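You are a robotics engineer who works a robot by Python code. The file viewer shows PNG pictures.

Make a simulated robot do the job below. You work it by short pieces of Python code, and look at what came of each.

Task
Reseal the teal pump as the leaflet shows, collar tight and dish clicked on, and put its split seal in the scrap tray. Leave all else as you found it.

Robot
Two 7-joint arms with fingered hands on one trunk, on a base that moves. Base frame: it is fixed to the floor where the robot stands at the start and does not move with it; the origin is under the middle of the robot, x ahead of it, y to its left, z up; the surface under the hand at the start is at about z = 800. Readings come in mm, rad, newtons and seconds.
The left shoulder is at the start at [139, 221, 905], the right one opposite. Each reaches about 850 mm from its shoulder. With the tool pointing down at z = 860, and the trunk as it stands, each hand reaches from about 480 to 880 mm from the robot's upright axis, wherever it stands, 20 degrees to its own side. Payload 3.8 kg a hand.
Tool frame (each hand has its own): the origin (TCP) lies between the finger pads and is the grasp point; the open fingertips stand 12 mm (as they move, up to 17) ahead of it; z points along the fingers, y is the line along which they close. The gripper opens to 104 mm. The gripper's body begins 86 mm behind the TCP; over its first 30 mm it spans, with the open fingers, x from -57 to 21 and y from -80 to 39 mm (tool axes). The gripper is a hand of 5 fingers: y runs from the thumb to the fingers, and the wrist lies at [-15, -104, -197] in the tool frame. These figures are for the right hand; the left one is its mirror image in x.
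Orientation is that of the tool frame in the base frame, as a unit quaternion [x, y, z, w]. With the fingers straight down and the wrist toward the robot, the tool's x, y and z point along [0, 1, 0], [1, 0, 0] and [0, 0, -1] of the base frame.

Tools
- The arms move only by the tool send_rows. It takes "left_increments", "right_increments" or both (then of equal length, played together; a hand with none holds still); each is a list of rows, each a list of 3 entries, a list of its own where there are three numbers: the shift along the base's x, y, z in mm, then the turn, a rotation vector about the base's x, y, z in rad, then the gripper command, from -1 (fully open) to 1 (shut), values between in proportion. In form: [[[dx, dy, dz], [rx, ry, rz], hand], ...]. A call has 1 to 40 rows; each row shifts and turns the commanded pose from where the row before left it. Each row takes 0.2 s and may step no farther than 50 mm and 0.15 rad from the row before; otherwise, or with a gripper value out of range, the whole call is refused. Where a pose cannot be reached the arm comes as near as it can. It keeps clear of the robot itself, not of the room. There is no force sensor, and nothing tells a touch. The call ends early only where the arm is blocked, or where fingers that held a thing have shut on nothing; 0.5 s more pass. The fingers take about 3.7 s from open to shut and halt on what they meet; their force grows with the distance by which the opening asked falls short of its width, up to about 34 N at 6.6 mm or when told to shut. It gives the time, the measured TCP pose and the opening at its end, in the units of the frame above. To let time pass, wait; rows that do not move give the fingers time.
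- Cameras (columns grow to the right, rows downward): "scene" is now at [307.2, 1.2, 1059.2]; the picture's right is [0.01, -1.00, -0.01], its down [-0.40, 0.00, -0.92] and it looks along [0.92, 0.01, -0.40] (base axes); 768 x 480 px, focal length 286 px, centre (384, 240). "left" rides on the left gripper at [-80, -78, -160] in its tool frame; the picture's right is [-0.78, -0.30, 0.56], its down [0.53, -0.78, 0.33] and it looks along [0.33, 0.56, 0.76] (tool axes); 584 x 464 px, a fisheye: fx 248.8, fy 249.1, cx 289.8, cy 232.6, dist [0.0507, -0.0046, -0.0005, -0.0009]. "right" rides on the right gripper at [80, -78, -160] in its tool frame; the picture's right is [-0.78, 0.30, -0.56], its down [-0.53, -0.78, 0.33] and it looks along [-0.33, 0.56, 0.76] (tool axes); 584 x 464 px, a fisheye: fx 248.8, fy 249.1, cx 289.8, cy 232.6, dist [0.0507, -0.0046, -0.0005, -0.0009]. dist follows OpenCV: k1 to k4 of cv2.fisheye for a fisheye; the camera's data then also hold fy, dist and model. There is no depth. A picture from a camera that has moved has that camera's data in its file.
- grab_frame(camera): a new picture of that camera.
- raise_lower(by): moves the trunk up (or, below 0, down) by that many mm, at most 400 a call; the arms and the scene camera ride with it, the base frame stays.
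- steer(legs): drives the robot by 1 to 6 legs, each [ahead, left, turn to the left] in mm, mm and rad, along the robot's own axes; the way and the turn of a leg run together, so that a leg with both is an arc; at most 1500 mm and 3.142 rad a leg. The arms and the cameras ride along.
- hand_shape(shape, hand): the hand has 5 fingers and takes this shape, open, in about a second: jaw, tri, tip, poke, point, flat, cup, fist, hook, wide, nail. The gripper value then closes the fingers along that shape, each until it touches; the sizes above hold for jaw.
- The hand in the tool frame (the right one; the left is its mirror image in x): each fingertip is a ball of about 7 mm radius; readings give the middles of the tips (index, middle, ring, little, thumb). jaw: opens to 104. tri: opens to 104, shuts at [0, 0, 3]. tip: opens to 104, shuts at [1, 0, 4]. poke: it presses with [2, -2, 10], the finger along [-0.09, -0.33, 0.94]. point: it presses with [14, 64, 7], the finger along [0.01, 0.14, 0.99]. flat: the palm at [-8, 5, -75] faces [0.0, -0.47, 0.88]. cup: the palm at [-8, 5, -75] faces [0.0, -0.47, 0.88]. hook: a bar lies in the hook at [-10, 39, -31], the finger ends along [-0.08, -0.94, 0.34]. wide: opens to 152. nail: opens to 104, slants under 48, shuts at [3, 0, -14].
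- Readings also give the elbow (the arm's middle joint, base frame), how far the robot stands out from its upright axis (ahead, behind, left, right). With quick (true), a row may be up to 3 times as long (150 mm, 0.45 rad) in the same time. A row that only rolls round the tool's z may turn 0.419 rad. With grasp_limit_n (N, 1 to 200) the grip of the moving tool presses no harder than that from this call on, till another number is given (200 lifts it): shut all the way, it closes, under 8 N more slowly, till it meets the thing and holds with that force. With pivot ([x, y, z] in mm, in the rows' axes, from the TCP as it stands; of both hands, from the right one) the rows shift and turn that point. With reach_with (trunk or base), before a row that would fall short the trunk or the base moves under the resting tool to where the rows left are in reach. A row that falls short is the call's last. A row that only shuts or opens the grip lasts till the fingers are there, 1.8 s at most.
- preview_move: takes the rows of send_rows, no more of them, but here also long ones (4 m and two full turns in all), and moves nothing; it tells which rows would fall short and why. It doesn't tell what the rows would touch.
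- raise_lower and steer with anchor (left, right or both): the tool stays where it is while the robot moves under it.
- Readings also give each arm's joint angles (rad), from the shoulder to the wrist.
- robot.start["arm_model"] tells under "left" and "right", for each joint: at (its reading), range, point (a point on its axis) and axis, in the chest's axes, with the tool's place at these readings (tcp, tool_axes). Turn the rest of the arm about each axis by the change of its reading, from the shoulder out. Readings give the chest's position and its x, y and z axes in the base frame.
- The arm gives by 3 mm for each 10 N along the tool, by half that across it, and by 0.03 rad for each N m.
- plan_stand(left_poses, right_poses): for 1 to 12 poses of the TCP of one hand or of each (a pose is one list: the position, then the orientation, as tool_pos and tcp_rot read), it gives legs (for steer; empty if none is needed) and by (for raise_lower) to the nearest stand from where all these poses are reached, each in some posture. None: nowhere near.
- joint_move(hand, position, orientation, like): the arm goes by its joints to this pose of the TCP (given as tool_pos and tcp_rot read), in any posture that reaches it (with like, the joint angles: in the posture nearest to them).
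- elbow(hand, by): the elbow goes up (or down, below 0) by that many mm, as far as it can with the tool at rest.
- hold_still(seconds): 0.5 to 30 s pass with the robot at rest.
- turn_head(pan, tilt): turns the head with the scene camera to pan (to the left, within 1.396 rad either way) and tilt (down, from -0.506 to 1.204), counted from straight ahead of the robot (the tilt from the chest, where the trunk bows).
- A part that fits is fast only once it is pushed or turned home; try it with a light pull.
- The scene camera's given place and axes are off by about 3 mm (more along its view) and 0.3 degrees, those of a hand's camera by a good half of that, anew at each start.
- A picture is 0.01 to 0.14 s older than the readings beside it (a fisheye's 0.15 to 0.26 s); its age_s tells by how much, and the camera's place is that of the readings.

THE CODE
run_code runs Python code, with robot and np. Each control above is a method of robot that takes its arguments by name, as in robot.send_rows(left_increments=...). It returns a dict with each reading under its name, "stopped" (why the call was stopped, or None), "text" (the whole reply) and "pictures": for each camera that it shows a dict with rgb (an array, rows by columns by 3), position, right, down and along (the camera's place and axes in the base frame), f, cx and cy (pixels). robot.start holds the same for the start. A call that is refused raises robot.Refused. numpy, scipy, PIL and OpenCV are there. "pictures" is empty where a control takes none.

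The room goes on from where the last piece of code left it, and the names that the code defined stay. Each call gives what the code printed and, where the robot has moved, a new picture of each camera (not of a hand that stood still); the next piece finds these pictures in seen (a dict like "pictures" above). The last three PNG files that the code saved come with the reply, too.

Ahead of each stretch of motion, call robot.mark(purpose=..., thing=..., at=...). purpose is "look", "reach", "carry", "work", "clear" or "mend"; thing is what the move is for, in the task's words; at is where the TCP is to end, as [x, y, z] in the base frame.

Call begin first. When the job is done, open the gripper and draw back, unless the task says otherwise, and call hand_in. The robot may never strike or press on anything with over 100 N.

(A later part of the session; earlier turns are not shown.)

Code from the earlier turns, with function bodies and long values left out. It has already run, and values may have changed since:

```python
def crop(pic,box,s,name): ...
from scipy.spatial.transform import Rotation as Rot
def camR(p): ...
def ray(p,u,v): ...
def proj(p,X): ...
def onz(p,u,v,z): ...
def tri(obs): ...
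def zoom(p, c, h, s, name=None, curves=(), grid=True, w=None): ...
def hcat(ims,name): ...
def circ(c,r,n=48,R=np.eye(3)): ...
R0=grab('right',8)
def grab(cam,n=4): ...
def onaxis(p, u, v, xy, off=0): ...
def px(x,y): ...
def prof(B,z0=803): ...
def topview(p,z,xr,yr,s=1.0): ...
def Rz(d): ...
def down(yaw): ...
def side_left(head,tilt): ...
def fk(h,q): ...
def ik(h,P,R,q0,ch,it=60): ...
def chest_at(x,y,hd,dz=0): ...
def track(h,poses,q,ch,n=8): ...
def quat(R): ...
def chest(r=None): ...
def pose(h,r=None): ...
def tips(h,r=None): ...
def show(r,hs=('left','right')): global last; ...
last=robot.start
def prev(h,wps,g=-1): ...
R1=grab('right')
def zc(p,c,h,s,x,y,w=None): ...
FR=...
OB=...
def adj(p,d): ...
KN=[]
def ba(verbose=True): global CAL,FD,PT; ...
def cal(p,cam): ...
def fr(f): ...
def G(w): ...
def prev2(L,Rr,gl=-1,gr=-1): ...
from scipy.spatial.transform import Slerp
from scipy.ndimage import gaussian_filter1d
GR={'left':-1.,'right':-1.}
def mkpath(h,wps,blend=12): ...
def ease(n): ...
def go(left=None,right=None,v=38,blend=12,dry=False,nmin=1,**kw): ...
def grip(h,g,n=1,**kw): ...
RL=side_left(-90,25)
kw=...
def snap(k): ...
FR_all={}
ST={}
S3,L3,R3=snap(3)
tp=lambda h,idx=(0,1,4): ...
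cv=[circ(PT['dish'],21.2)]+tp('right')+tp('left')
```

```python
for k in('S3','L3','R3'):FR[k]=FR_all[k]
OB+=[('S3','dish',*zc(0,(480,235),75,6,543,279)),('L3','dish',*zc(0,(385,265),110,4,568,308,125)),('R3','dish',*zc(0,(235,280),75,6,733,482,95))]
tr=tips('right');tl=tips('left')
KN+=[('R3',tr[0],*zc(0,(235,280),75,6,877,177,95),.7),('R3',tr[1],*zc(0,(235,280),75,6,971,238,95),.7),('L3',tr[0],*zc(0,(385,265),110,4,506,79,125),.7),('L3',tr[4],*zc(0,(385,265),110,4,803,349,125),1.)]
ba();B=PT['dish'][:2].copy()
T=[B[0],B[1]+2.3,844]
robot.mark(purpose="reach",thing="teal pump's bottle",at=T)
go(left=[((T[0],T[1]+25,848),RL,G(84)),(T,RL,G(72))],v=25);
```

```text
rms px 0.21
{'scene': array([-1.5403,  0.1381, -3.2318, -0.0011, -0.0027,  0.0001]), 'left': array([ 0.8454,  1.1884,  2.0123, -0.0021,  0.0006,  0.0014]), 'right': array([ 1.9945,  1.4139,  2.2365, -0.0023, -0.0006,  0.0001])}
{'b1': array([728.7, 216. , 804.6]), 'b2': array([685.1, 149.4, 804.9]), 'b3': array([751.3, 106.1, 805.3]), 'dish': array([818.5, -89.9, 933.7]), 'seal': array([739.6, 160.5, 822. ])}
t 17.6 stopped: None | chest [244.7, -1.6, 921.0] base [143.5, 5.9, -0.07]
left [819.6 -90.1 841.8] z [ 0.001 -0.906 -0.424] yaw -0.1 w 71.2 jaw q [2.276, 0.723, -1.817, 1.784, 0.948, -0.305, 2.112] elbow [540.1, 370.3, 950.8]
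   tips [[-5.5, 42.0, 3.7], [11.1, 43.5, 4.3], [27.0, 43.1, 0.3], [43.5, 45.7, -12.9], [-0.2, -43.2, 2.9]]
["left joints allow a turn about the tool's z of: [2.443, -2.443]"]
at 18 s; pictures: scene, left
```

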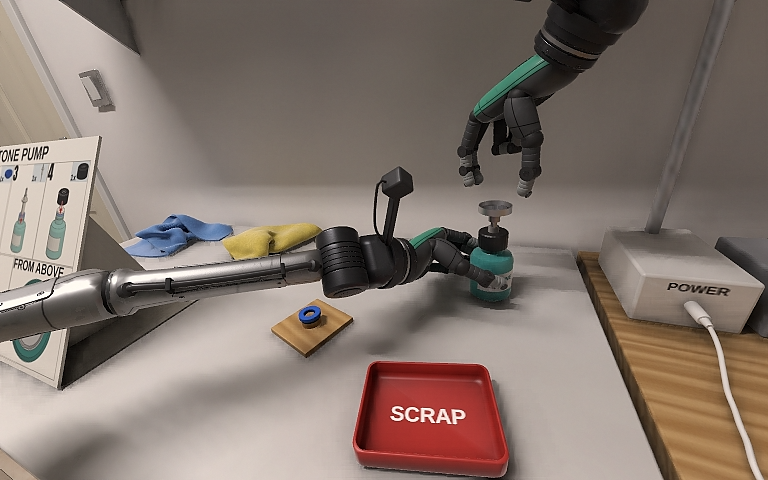

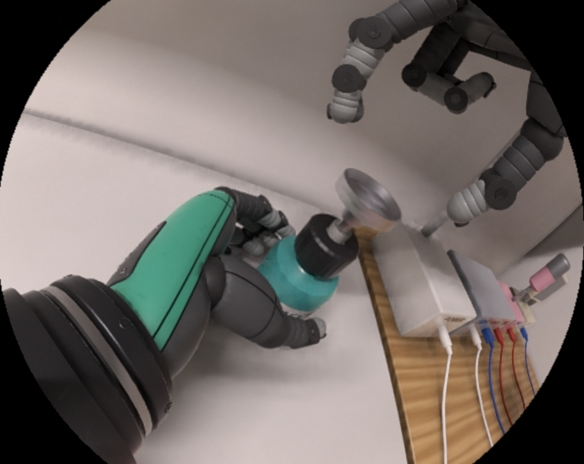

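```python
robot.mark(purpose="reach",thing="teal pump's bottle",at=[818.5,-88,845])
r=robot.send_rows(left_increments=[[[-1,1.8,3.5],[0,0,0],G(66)],[[0,0,0],[0,0,0],1]]);GR['left']=1;show(r)
print(tips('left').round(1))
S4,L4,R4=snap(4)
def pump(B,z=800):
    return [circ([*B,z+133.7],21.2),circ([*B,z+96],18),circ([*B,z+72],19.4),circ([*B,z+1.5],28.7)]
def look3(S,L,R,c,cv,name='a.png',hs=(55,80,60),sc=(6,4,5)):
    ims=[]
    for p,cam,h,s in zip((S,L,R),('scene','left','right'),hs,sc):
        if p is None: continue
        p=cal(p,cam);u=proj(p,c)[0].round();print(cam,'crop origin',u-[int(h*.75),h],'scale',s,'x offset',sum(i.width for i in ims));ims.append(zoom(p,u,h,s,None,cv,w=int(h*.75)))
    hcat(ims,name)
look3(S4,L4,R4,[*B,880],pump(B))
```

```text
t 19.2 stopped: None | chest [244.7, -1.7, 921.0] base [143.5, 5.9, -0.07]
left [818.  -88.5 847.8] z [ 0.002 -0.905 -0.425] yaw -0.1 w 44.0 jaw q [2.292, 0.728, -1.822, 1.787, 0.969, -0.304, 2.1] elbow [539.1, 372.4, 954.5]
   tips [[-4.9, 32.9, 4.2], [12.2, 33.1, 3.5], [28.0, 30.1, -0.3], [42.6, 28.3, -11.9], [-0.5, -31.7, 2.2]]
right [820.  -90.2 965.6] z [ 0.003  0.001 -1.   ] yaw 35.1 w 63.8 tri q [2.36, 0.433, -1.25, 1.197, 1.59, -1.445, 0.14] elbow [517.0, -339.3, 999.9]
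   tips [[8.7, 38.5, 4.0], [-8.5, 38.9, 4.5], [-25.0, -7.0, -54.8], [-36.5, -8.4, -61.5], [-0.2, -39.7, 3.1]]
["left joints allow a turn about the tool's z of: [2.443, -2.443]"]
[[850.9 -94.4 850.7]
 [851.2 -86.5 835.5]
 [848.3 -76.4 822.8]
 [846.6 -59.7 814.5]
 [786.3 -90.6 847.1]]
scene crop origin [451. 187.] scale 6 x offset 0
left crop origin [259. 172.] scale 4 x offset 492
right crop origin [193. 233.] scale 5 x offset 972
at 19 s; pictures: scene, left, a.png
```

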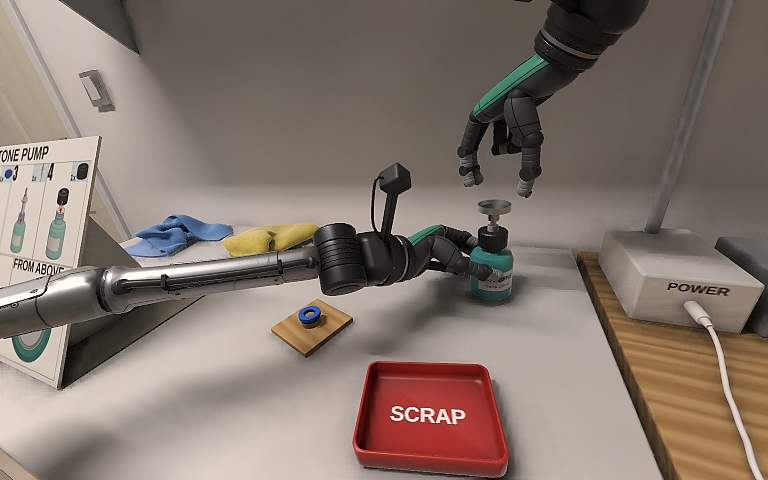

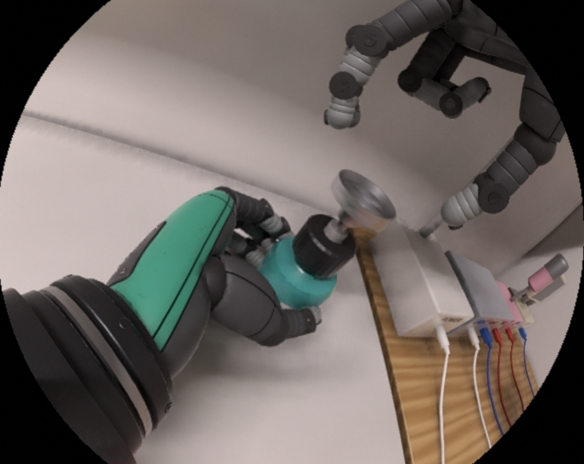

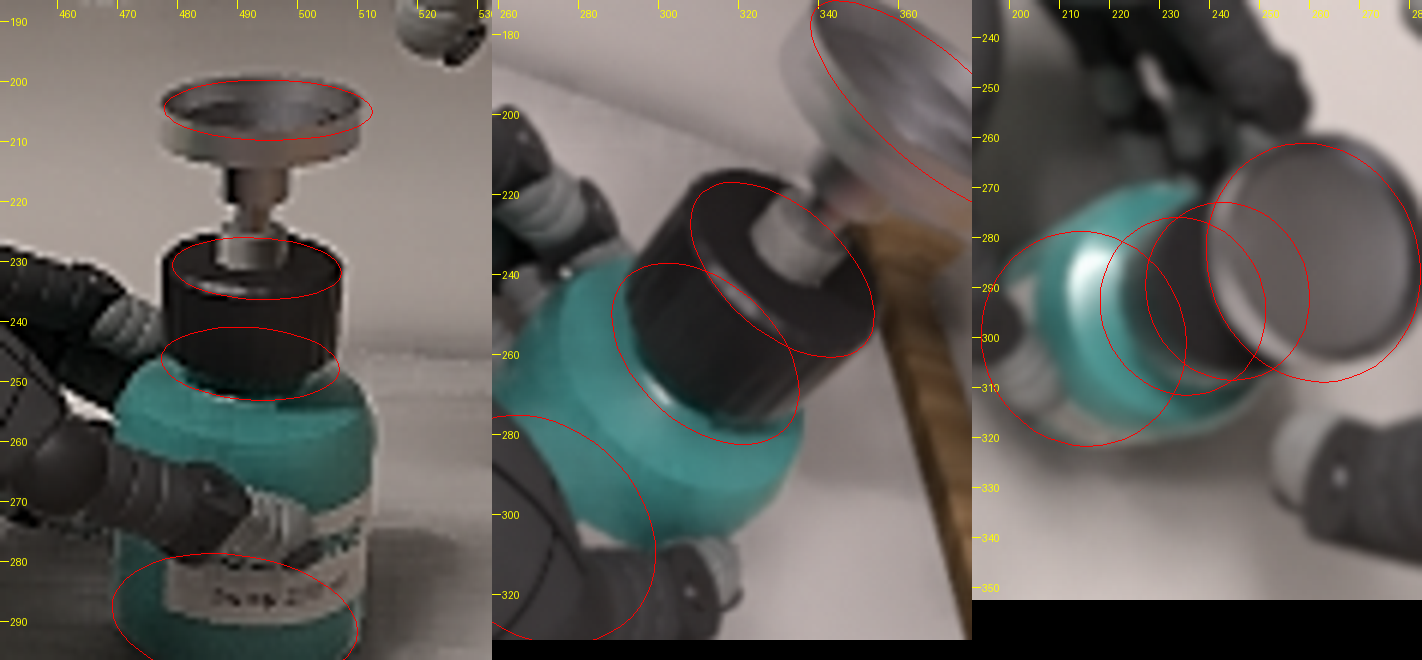

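```python
def T3(S,s,L,l,R,r_):
    ob=[(cal(p,c),*u) for p,c,u in((S,'scene',s),(L,'left',l),(R,'right',r_)) if u is not None];return tri(ob)
uv=lambda o,s,x,y:(o[0]+x/s-.5,o[1]+y/s-.5)
print('dish',T3(S4,uv((451,187),6,264,103),L4,None,R4,uv((193,233),5,1320-972,248)))
print('core at collar top',T3(S4,uv((451,187),6,252,262),L4,uv((259,172),4,784-492,254),R4,None))
Dh,_=T3(S4,uv((451,187),6,264,103),L4,None,R4,uv((193,233),5,1320-972,248))
look3(S4,L4,R4,[*B,905],pump(Dh[:2],Dh[2]-133.7),hs=(80,100,70),sc=(4,4,4))
```

```text
dish (array([819.2, -88.8, 934.8]), [0.7, 0.7])
core at collar top (array([820.1, -89.5, 896.8]), [0.2, 0.2])
scene crop origin [434. 145.] scale 4 x offset 0
left crop origin [265. 129.] scale 4 x offset 480
right crop origin [196. 219.] scale 4 x offset 1080
at 19 s; pictures: a.png
```

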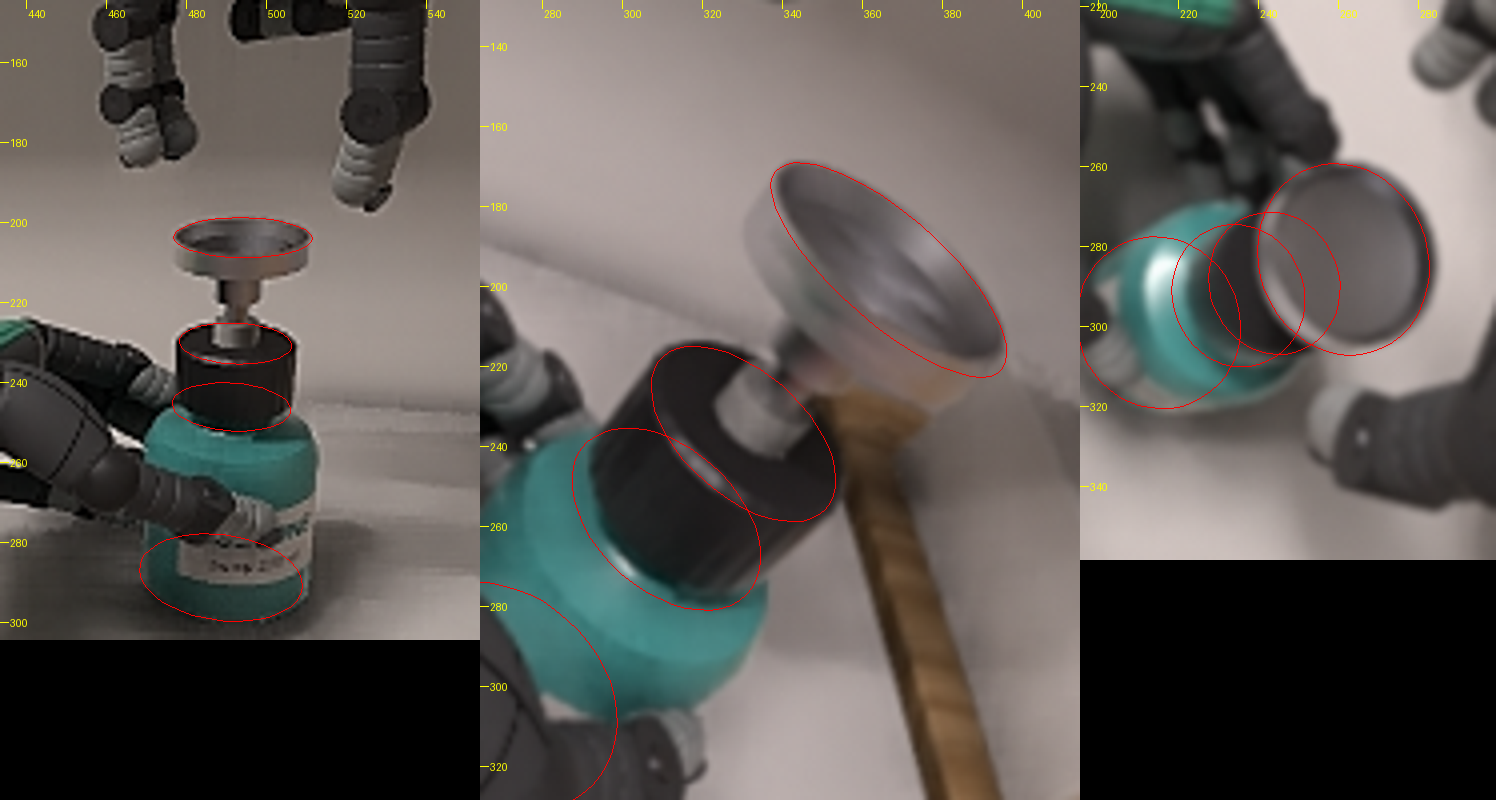

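```python
T=[818.5,-89.4,934]
robot.mark(purpose="reach",thing="dish",at=T)
go(right=[(T,down(35),G(54))],v=16);
print(tips('right').round(1))
```

```text
t 20.5 stopped: None | chest [244.7, -1.4, 922.9] base [143.5, 5.9, -0.07]
right [817.6 -90.4 931.5] z [ 0.002 -0.001 -1.   ] yaw 35.1 w 53.6 tri q [2.306, 0.49, -1.279, 1.304, 1.573, -1.388, 0.178] elbow [515.0, -354.3, 980.7]
   tips [[8.8, 34.0, 3.4], [-8.9, 34.3, 3.2], [-25.0, -7.0, -54.8], [-36.6, -7.8, -60.4], [0.3, -35.5, 2.7]]
["right joints allow a turn about the tool's z of: [1.92, -1.047]"]
[[ 840.4  -63.7  928.1]
 [ 850.8  -78.   928.3]
 [ 826.1 -114.8  986.3]
 [ 832.1 -124.8  992. ]
 [ 788.4 -110.6  928.8]]
at 20 s; pictures: scene, right
```

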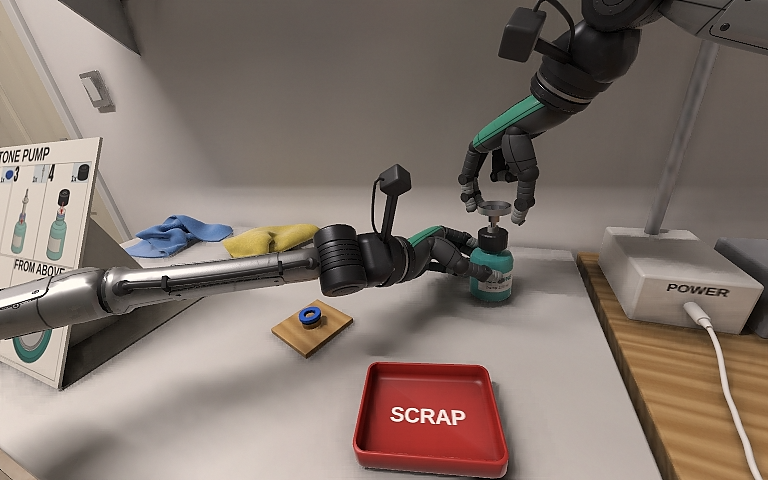

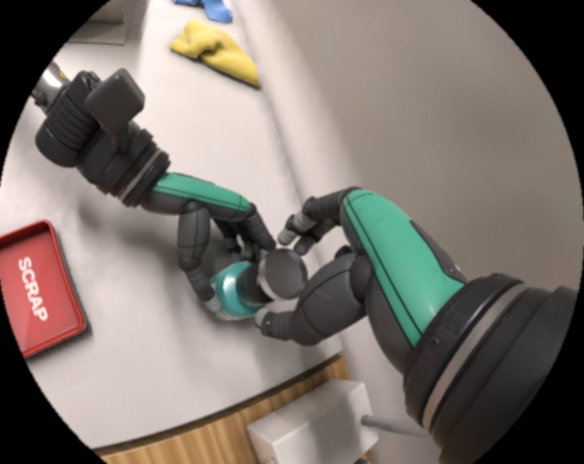

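```python
def rows(h,rs,**kw):
    r=robot.send_rows(**{h+'_increments':[[list(map(float,a)),list(map(float,b)),float(g)] for a,b,g in rs]},**kw);GR[h]=rs[-1][2];show(r);return r
Z=[0,0,0]
rows('right',[([.6,.6,1.2],Z,G(49)),(Z,Z,1)]);print(tips('right').round(1))
S5,L5,R5=snap(5)
look3(S5,L5,R5,[*B,920],pump(Dh[:2],Dh[2]-133.7)[:2],hs=(55,80,60),sc=(6,4,5))
```

```text
t 21.9 stopped: None | chest [244.2, -1.0, 923.9] base [143.5, 5.9, -0.07]
left [817.8 -88.4 847.8] z [ 0.002 -0.905 -0.424] yaw -0.0 w 42.1 jaw q [2.286, 0.726, -1.824, 1.785, 0.967, -0.302, 2.1] elbow [534.7, 374.1, 952.1]
   tips [[-5.7, 31.8, 3.8], [12.2, 33.1, 3.5], [27.2, 30.9, -0.6], [42.5, 27.6, -12.3], [-0.1, -32.4, 2.5]]
right [817.6 -90.7 934. ] z [ 0.002 -0.001 -1.   ] yaw 35.1 w 32.8 tri q [2.307, 0.485, -1.279, 1.295, 1.576, -1.389, 0.176] elbow [518.3, -355.2, 985.3]
   tips [[8.0, 24.9, 3.4], [-9.9, 26.3, 3.2], [-25.7, -7.0, -60.7], [-35.6, -8.2, -67.0], [0.9, -21.2, 2.1]]
["right joints allow a turn about the tool's z of: [1.92, -1.047]"]
[[ 833.4  -69.8  930.6]
 [ 844.8  -83.7  930.8]
 [ 826.5 -115.7  994.7]
 [ 831.2 -124.5 1001.1]
 [ 799.7 -102.1  931.9]]
scene crop origin [453. 161.] scale 6 x offset 0
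left crop origin [294. 133.] scale 4 x offset 492
right crop origin [230. 220.] scale 5 x offset 972
at 22 s; pictures: scene, right, a.png
```

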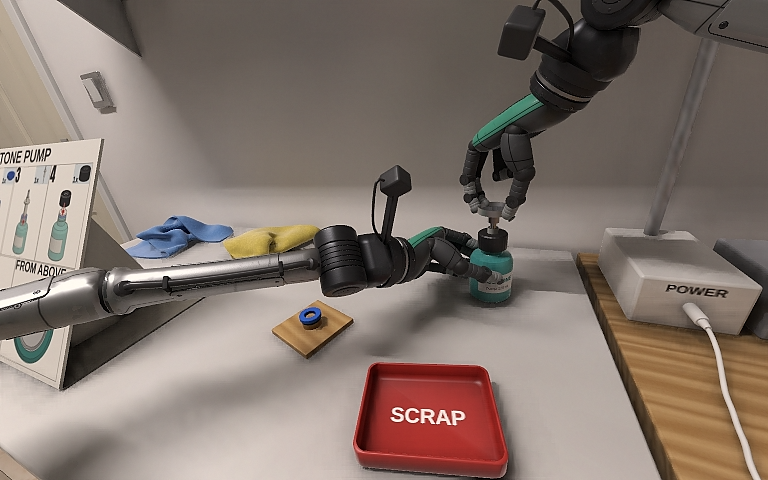

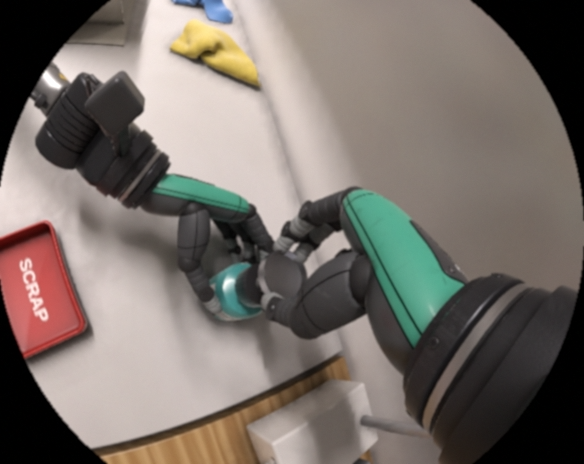

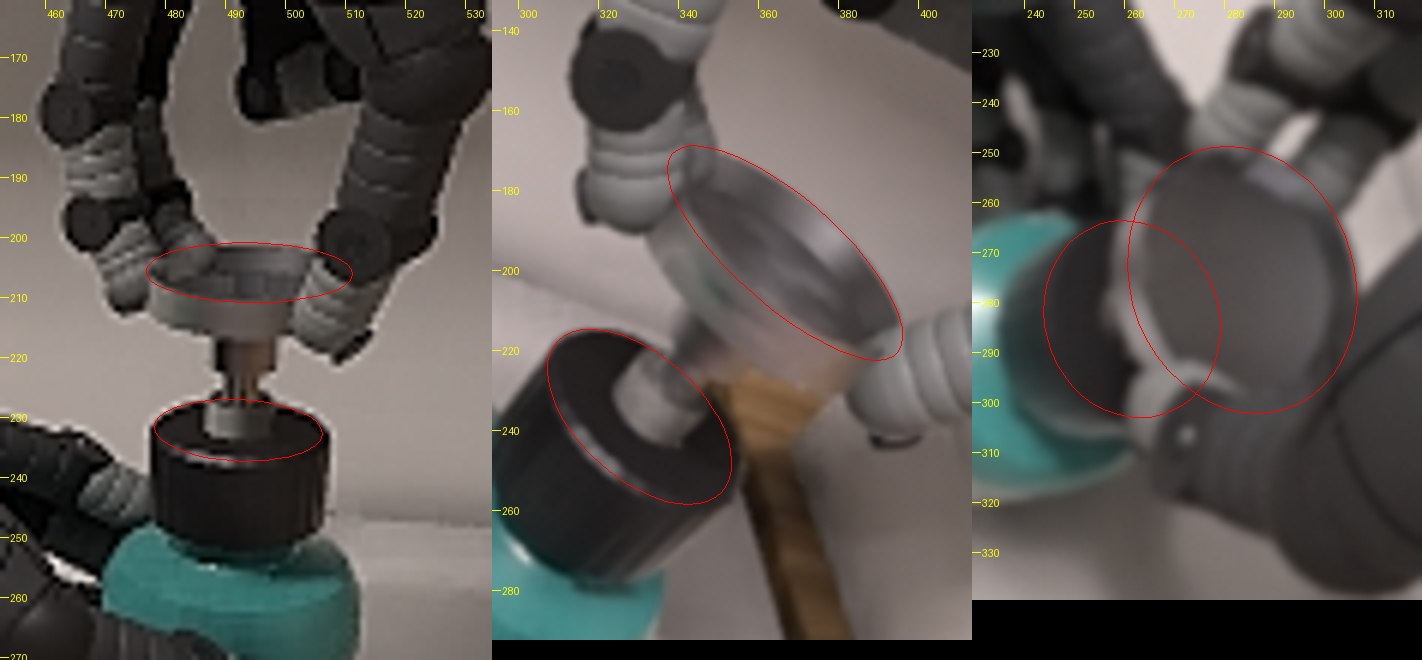

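```python
dish_grasp=pose('right')
robot.mark(purpose="work",thing="dish",at=[818,-90,958])
rows('right',[([0,0,d],Z,1) for d in (2,3,3,4,4,4,4)])
S6,L6,R6=snap(6)
look3(S6,L6,R6,[*B,920],pump(Dh[:2],Dh[2]-133.7)[1:2],hs=(55,80,60),sc=(6,4,5))
```

```text
t 24.2 stopped: None | chest [244.4, -0.9, 923.9] base [143.5, 5.9, -0.07]
left [817.3 -87.9 847. ] z [ 0.006 -0.905 -0.425] yaw 0.1 w 41.9 jaw q [2.283, 0.728, -1.82, 1.789, 0.962, -0.305, 2.103] elbow [534.7, 374.1, 952.1]
   tips [[-5.7, 31.8, 3.8], [11.4, 33.6, 3.7], [27.8, 29.4, 0.0], [42.5, 27.6, -12.3], [0.7, -31.5, 2.4]]
right [817.4 -88.2 956.7] z [ 0.002 -0.001 -1.   ] yaw 35.0 w 31.0 tri q [2.344, 0.447, -1.258, 1.229, 1.587, -1.431, 0.155] elbow [517.6, -345.1, 993.7]
   tips [[7.7, 24.8, 2.8], [-9.9, 26.3, 3.2], [-25.0, -5.0, -66.1], [-37.1, -5.7, -71.2], [-0.2, -22.5, 2.2]]
["right joints allow a turn about the tool's z of: [1.92, -0.873]"]
scene crop origin [453. 161.] scale 6 x offset 0
left crop origin [294. 133.] scale 4 x offset 492
right crop origin [217. 226.] scale 5 x offset 972
at 24 s; pictures: scene, right, a.png
```

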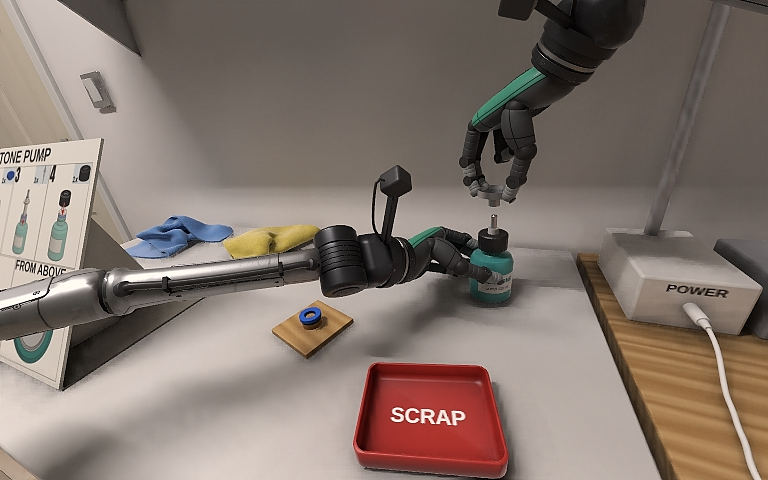

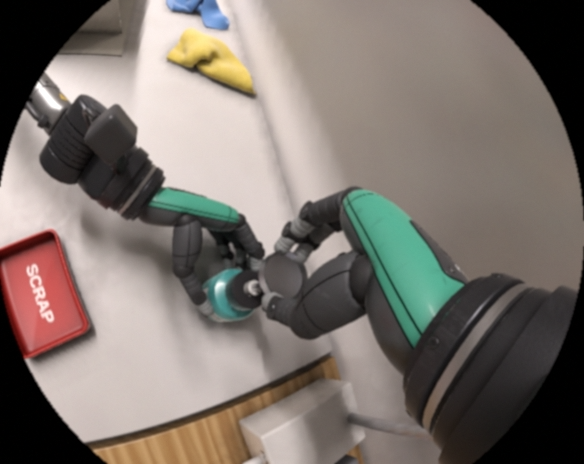

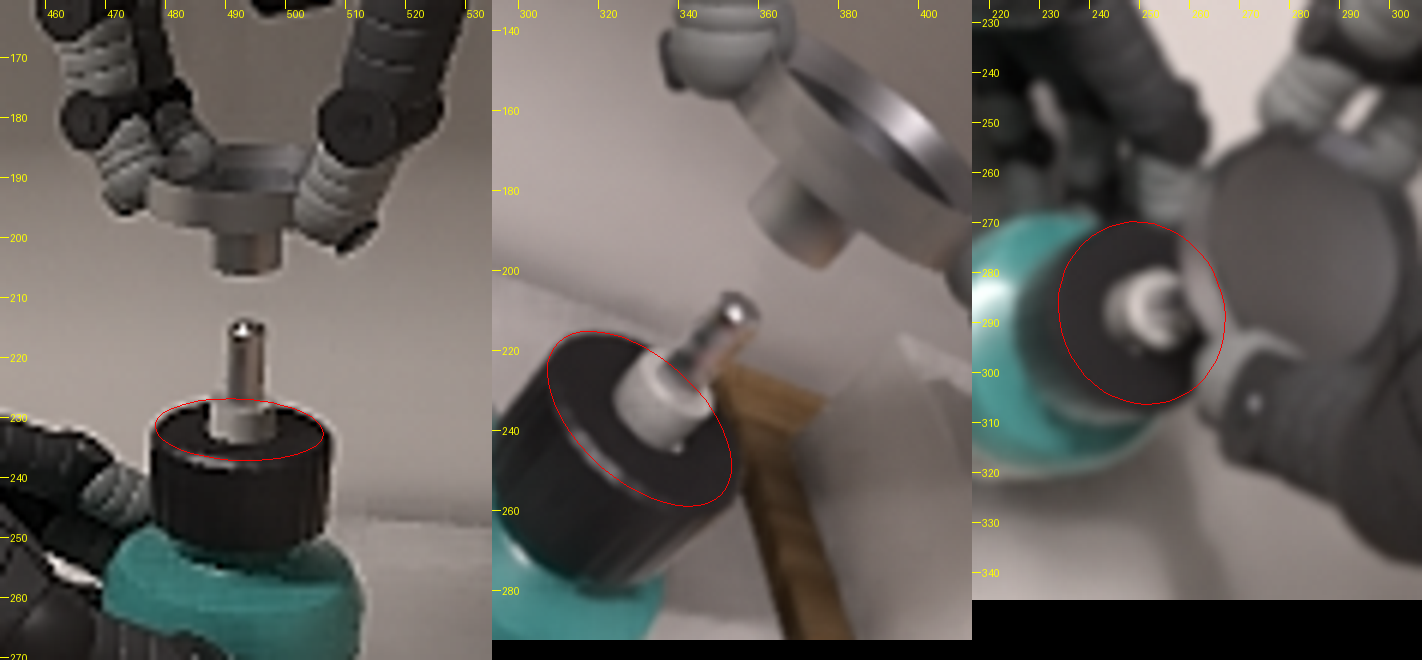

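```python
hb=T3(S6,uv((453,161),6,247,269),L6,uv((294,133),4,787-492,235),R6,None);print('hub bottom',hb,'rel',pose('right')[1].T@(hb[0]-pose('right')[0]))
print('stem top',T3(S6,uv((453,161),6,245,323),L6,uv((294,133),4,742-492,304),R6,None))
print('core body top',T3(S6,uv((453,161),6,244,406),L6,uv((294,133),4,683-492,379),R6,uv((217,226),5,1162-972,305)))
T=[620,-122,828]
robot.mark(purpose="carry",thing="dish",at=[620,-122,822])
kw=dict(right=[((740,-115,957),down(35)),((625,-122,880),down(35)),(T,down(35))])
go(**kw,dry=True);go(**kw)
S7,L7,R7=snap(7)
P,R=pose('right');look3(S7,None,R7,P-[0,0,10],[circ([P[0]+1,P[1]+1,800],7.5)],hs=(70,80,60),sc=(5,4,6))
```

```text
hub bottom (array([821.1, -89.1, 935. ]), [0.5, 0.5]) rel [-2.81982876  2.49589728 21.70735043]
stem top (array([819. , -88.9, 923. ]), [0.3, 0.3])
core body top (array([818.8, -89.5, 904.7]), [1.8, 1.8, 1.0])
10 rows every row is in reach
right fingertips at the last pose, as now bent (base frame): [[636.0, -101.0, 827.0], [647.0, -115.0, 827.0], [631.0, -145.0, 896.0], [638.0, -155.0, 901.0], [602.0, -134.0, 828.0]]
t 26.6 stopped: None | chest [245.5, -0.3, 922.1] base [143.5, 5.9, -0.07]
right [ 619.  -121.7  829.9] z [-0.001 -0.002 -1.   ] yaw 35.0 w 30.6 tri q [2.143, 1.077, -1.23, 2.316, 1.532, -1.311, 0.611] elbow [408.2, -477.8, 931.5]
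   tips [[8.1, 23.8, 2.8], [-9.9, 26.3, 3.2], [-25.1, -3.6, -65.1], [-37.1, -5.7, -71.2], [-0.6, -22.5, 2.7]]
["right joints allow a turn about the tool's z of: [2.618, -3.316]"]
scene crop origin [532. 338.] scale 5 x offset 0
right crop origin [232. 219.] scale 6 x offset 520
at 27 s; pictures: scene, right, a.png
```

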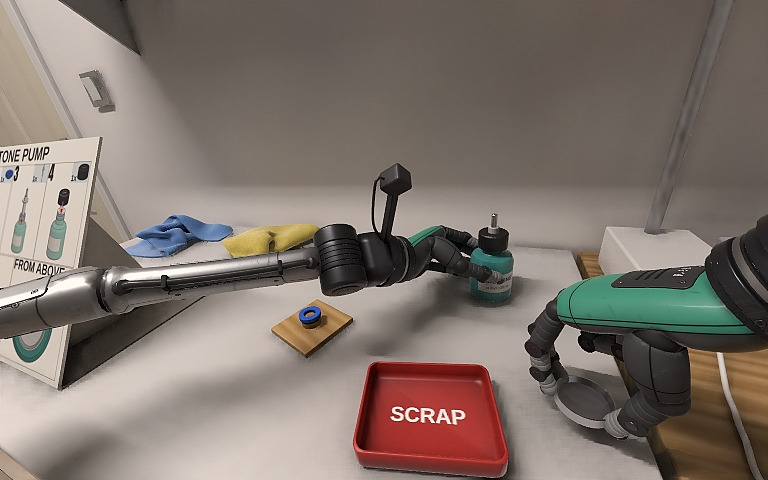

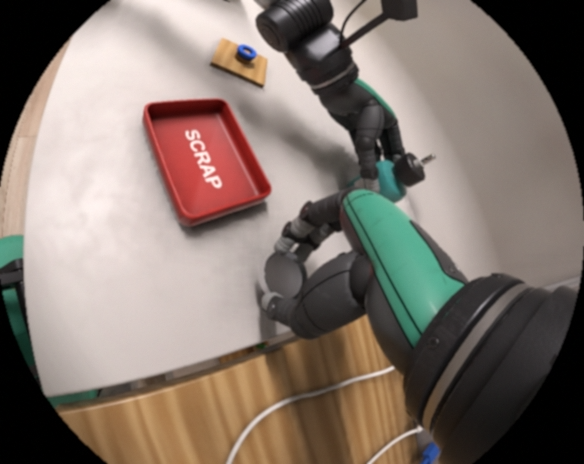

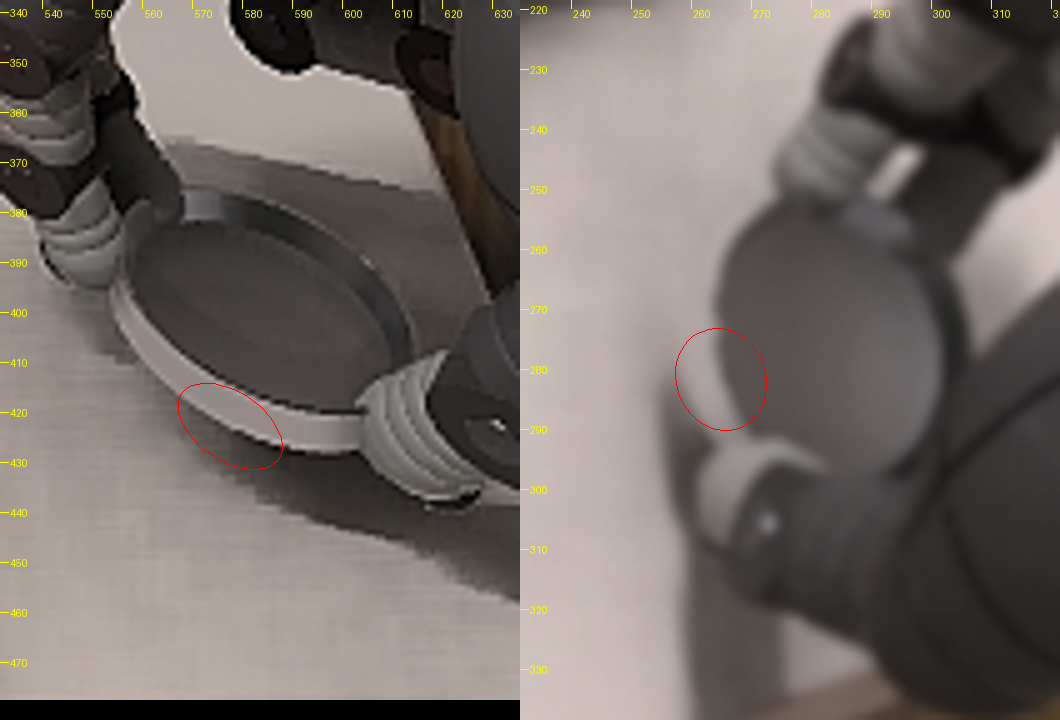

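```python
rows('right',[([0,0,-d],Z,1) for d in (3.5,2.5,1.5,.7)])
robot.mark(purpose="clear",thing="dish",at=[619,-122,822])
grip('right',G(62))
S8,L8,R8=snap(8)
P,R=pose('right');look3(S8,None,R8,P-[0,0,10],[circ([P[0]+1,P[1]+1,822.5],21.2)],hs=(70,80,60),sc=(5,4,6))
```

```text
t 27.9 stopped: None | chest [245.5, -0.4, 922.1] base [143.5, 5.9, -0.07]
left [817.4 -88.1 846.9] z [ 0.001 -0.906 -0.424] yaw -0.1 w 42.2 jaw q [2.29, 0.728, -1.822, 1.789, 0.969, -0.305, 2.101] elbow [534.7, 374.1, 952.1]
   tips [[-5.8, 32.4, 4.7], [11.4, 33.6, 3.7], [27.0, 29.5, -0.4], [42.5, 27.6, -12.3], [0.7, -31.5, 2.4]]
right [ 620.6 -120.9  821.5] z [-0.004 -0.003 -1.   ] yaw 35.0 w 30.7 tri q [2.126, 1.079, -1.241, 2.325, 1.51, -1.299, 0.614] elbow [409.8, -479.5, 927.3]
   tips [[8.1, 23.8, 2.8], [-9.9, 26.3, 3.2], [-25.1, -3.6, -65.1], [-37.1, -5.7, -71.2], [-0.6, -22.5, 2.7]]
["right joints allow a turn about the tool's z of: [2.618, -3.491]"]
t 29.6 stopped: None | chest [245.5, -0.4, 922.1] base [143.5, 5.9, -0.07]
right [ 619.4 -120.7  822. ] z [-0.003 -0.001 -1.   ] yaw 35.0 w 61.3 tri q [2.126, 1.079, -1.241, 2.323, 1.51, -1.299, 0.614] elbow [405.7, -480.2, 927.2]
   tips [[8.1, 37.3, 4.2], [-8.9, 37.9, 4.1], [-25.2, -6.7, -56.5], [-35.5, -8.3, -62.7], [0.1, -39.0, 2.6]]
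["right joints allow a turn about the tool's z of: [2.618, -3.491]"]
scene crop origin [528. 344.] scale 5 x offset 0
right crop origin [230. 219.] scale 6 x offset 520
at 30 s; pictures: scene, right, a.png
```

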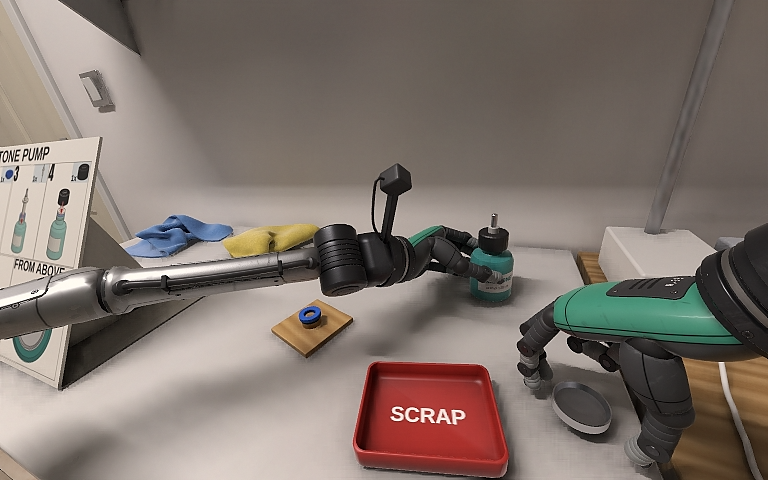

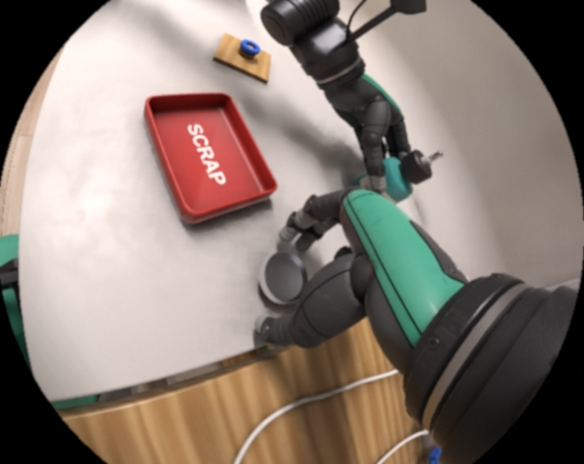

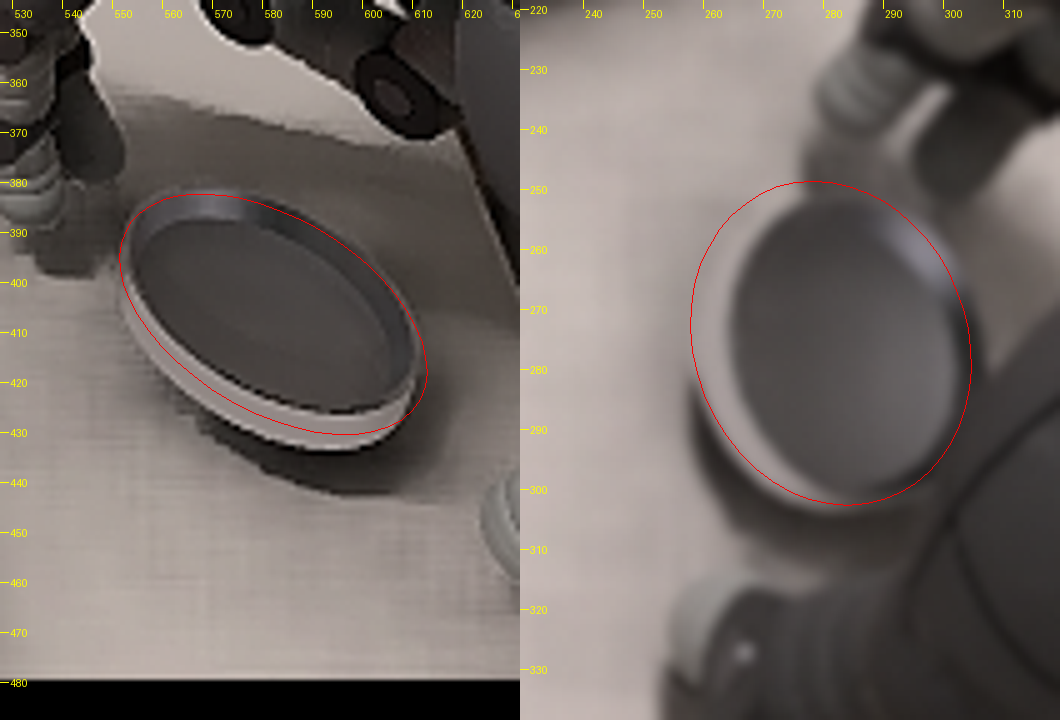

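```python
DS,_=T3(S8,uv((528,344),5,275,301),None,None,R8,uv((230,219),6,856-520,346));print('dish on table',DS,_)
C=np.array([819.6,-89.7])
robot.mark(purpose="reach",thing="collar",at=[*C,890])
kw=dict(right=[((620,-121,870),down(35)),((740,-110,950),down(-20)),((*C,950),down(-50)),((*C,915),down(-55),G(58))])
go(**kw,dry=True);go(**kw,blend=8)
S9,L9,R9=snap(9)
look3(S9,L9,R9,[*C,895],[circ([*C,897],18),circ([*C,873],19.4),circ([*C,904.7],7)])
```

```text
dish on table [ 622.  -121.6  822.2] [0.5, 0.5]
16 rows every row is in reach
right fingertips at the last pose, as now bent (base frame): [[849.0, -117.0, 911.0], [835.0, -127.0, 912.0], [796.0, -99.0, 971.0], [786.0, -104.0, 978.0], [798.0, -59.0, 912.0]]
t 33.2 stopped: None | chest [245.5, -0.3, 922.2] base [143.5, 5.9, -0.07]
right [818.9 -90.1 916.3] z [-0.001  0.002 -1.   ] yaw -55.0 w 56.9 tri q [2.484, 0.113, -1.593, 1.052, 1.276, -1.936, 1.667] elbow [529.8, -246.4, 1026.4]
   tips [[7.4, 34.7, 3.7], [-9.4, 36.1, 3.9], [-24.9, -6.5, -55.2], [-35.9, -8.9, -62.0], [-0.5, -35.8, 3.0]]
["right joints allow a turn about the tool's z of: [0.524, -2.618]"]
scene crop origin [452. 177.] scale 6 x offset 0
left crop origin [270. 158.] scale 4 x offset 492
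right crop origin [223. 220.] scale 5 x offset 972
at 33 s; pictures: scene, right, a.png
```

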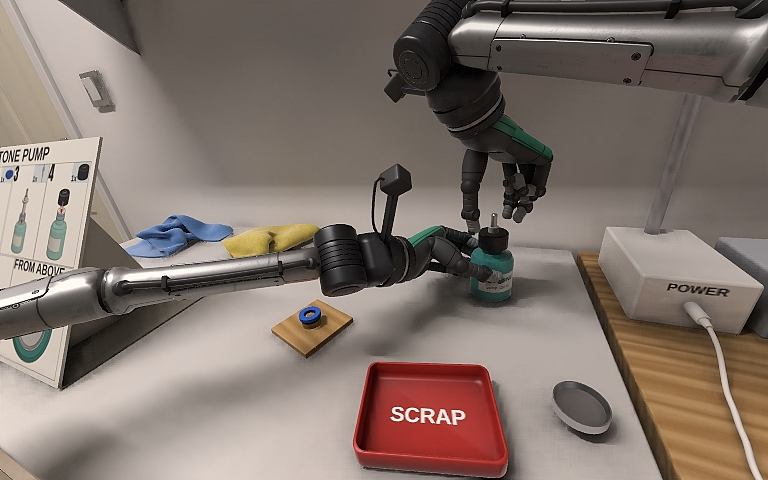

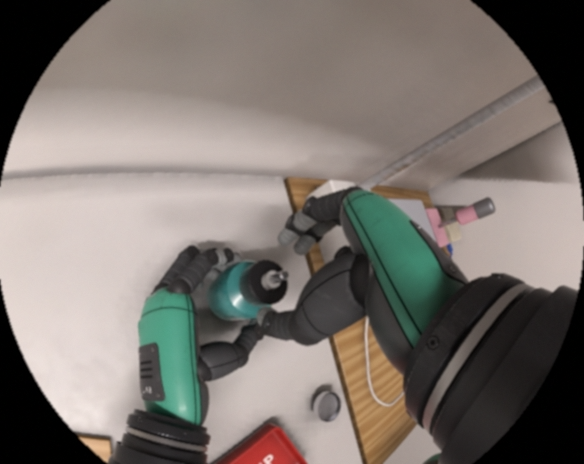

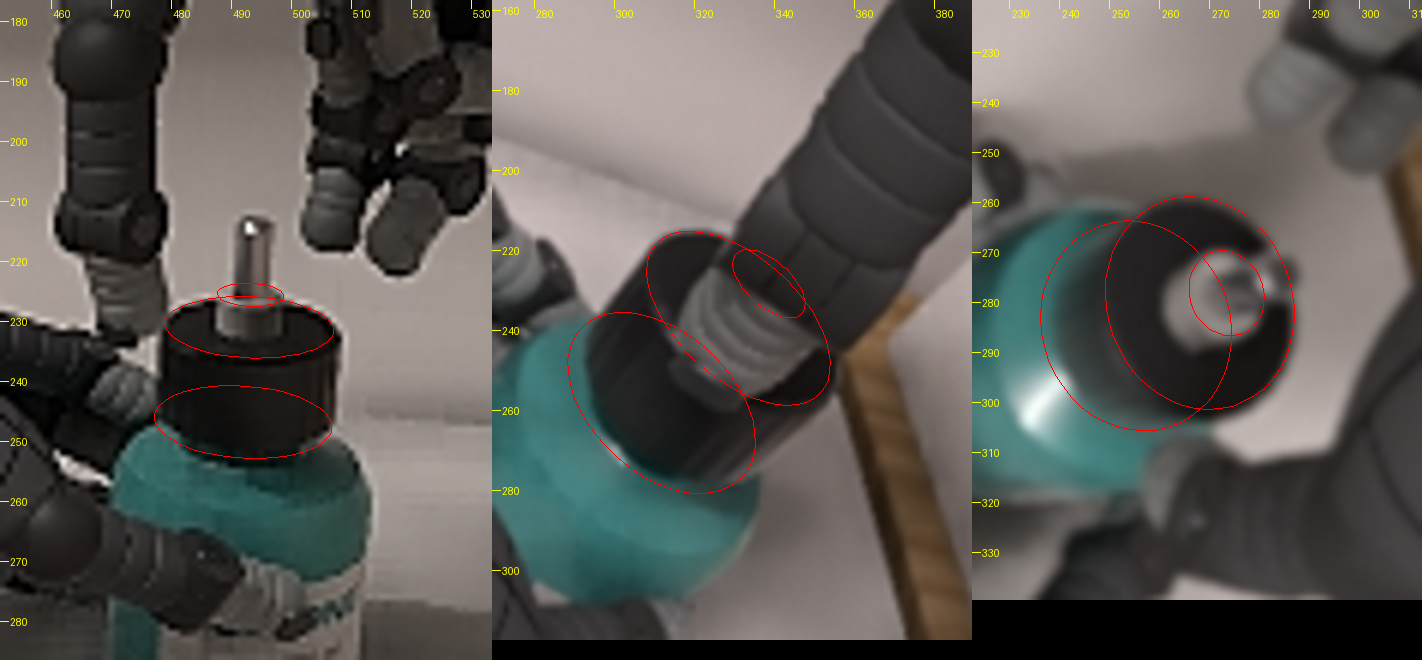

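```python
C=np.array([819.7,-90.0])
go(right=[((*(C+[-.5,.6]),889.5),down(-55),G(48))],v=14)
grip('right',1)
def turn(deg,dz=0,rate=.14,g=1):
    n=1
    while np.diff(ease(n)).max()*abs(np.radians(deg))>rate:n+=1
    P,R=pose('right');du=np.diff(ease(n))
    return rows('right',[([0,0,dz*u],[0,0,np.radians(deg)*u],g) for u in du])
S10,L10,R10=snap(10)
robot.mark(purpose="work",thing="collar",at=[*C,890])
turn(70,.5)
S11,L11,R11=snap(11)
cv=[circ([*C,897],18),circ([*C,873],19.4)]
look3(S10,L10,R10,[*C,875],cv,'a.png');look3(S11,L11,R11,[*C,875],cv,'b.png')
```

```text
t 34.3 stopped: None | chest [245.1, -0.4, 923.3] base [143.4, 5.9, -0.07]
right [819.8 -89.6 886.2] z [-0.003  0.001 -1.   ] yaw -55.0 w 45.9 tri q [2.45, 0.14, -1.628, 1.119, 1.285, -1.899, 1.721] elbow [534.1, -253.2, 1021.3]
   tips [[8.1, 31.2, 4.7], [-8.7, 31.5, 4.5], [-25.8, -7.2, -56.3], [-35.9, -8.3, -62.2], [0.6, -31.0, 3.5]]
["right joints allow a turn about the tool's z of: [0.524, -2.618]"]
t 35.8 stopped: None | chest [245.2, -0.5, 923.3] base [143.5, 5.9, -0.07]
right [819.9 -89.5 886.1] z [-0.003  0.001 -1.   ] yaw -55.0 w 25.6 tri q [2.45, 0.14, -1.627, 1.119, 1.285, -1.899, 1.723] elbow [534.1, -253.2, 1021.3]
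   tips [[9.1, 20.5, 4.2], [-9.4, 22.5, 3.1], [-25.5, -7.1, -61.0], [-36.1, -6.6, -67.3], [1.6, -23.7, 3.3]]
["right joints allow a turn about the tool's z of: [0.524, -2.618]"]
t 38.5 stopped: None | chest [245.7, 0.1, 923.1] base [143.4, 5.9, -0.07]
left [819.  -88.7 848. ] z [ 0.002 -0.904 -0.427] yaw -0.0 w 41.8 jaw q [2.29, 0.728, -1.82, 1.787, 0.967, -0.307, 2.101] elbow [540.5, 372.9, 951.4]
   tips [[-5.9, 32.2, 4.2], [11.4, 33.6, 3.7], [27.9, 29.7, -0.3], [42.5, 27.6, -12.3], [1.5, -32.3, 3.7]]
right [820.4 -88.7 888. ] z [ 0.003 -0.002 -1.   ] yaw 15.0 w 25.0 tri q [2.344, 0.525, -1.447, 1.47, 1.41, -1.344, 0.649] elbow [510.6, -365.6, 984.7]
   tips [[9.1, 20.5, 4.2], [-9.0, 21.3, 3.1], [-25.0, -5.8, -65.9], [-36.3, -6.6, -71.8], [1.7, -24.2, 2.9]]
["right joints allow a turn about the tool's z of: [1.745, -1.396]"]
scene crop origin [451. 191.] scale 6 x offset 0
left crop origin [255. 175.] scale 4 x offset 492
right crop origin [229. 219.] scale 5 x offset 972
scene crop origin [451. 190.] scale 6 x offset 0
left crop origin [255. 176.] scale 4 x offset 492
right crop origin [230. 220.] scale 5 x offset 972
at 38 s; pictures: scene, right, a.png, b.png
```

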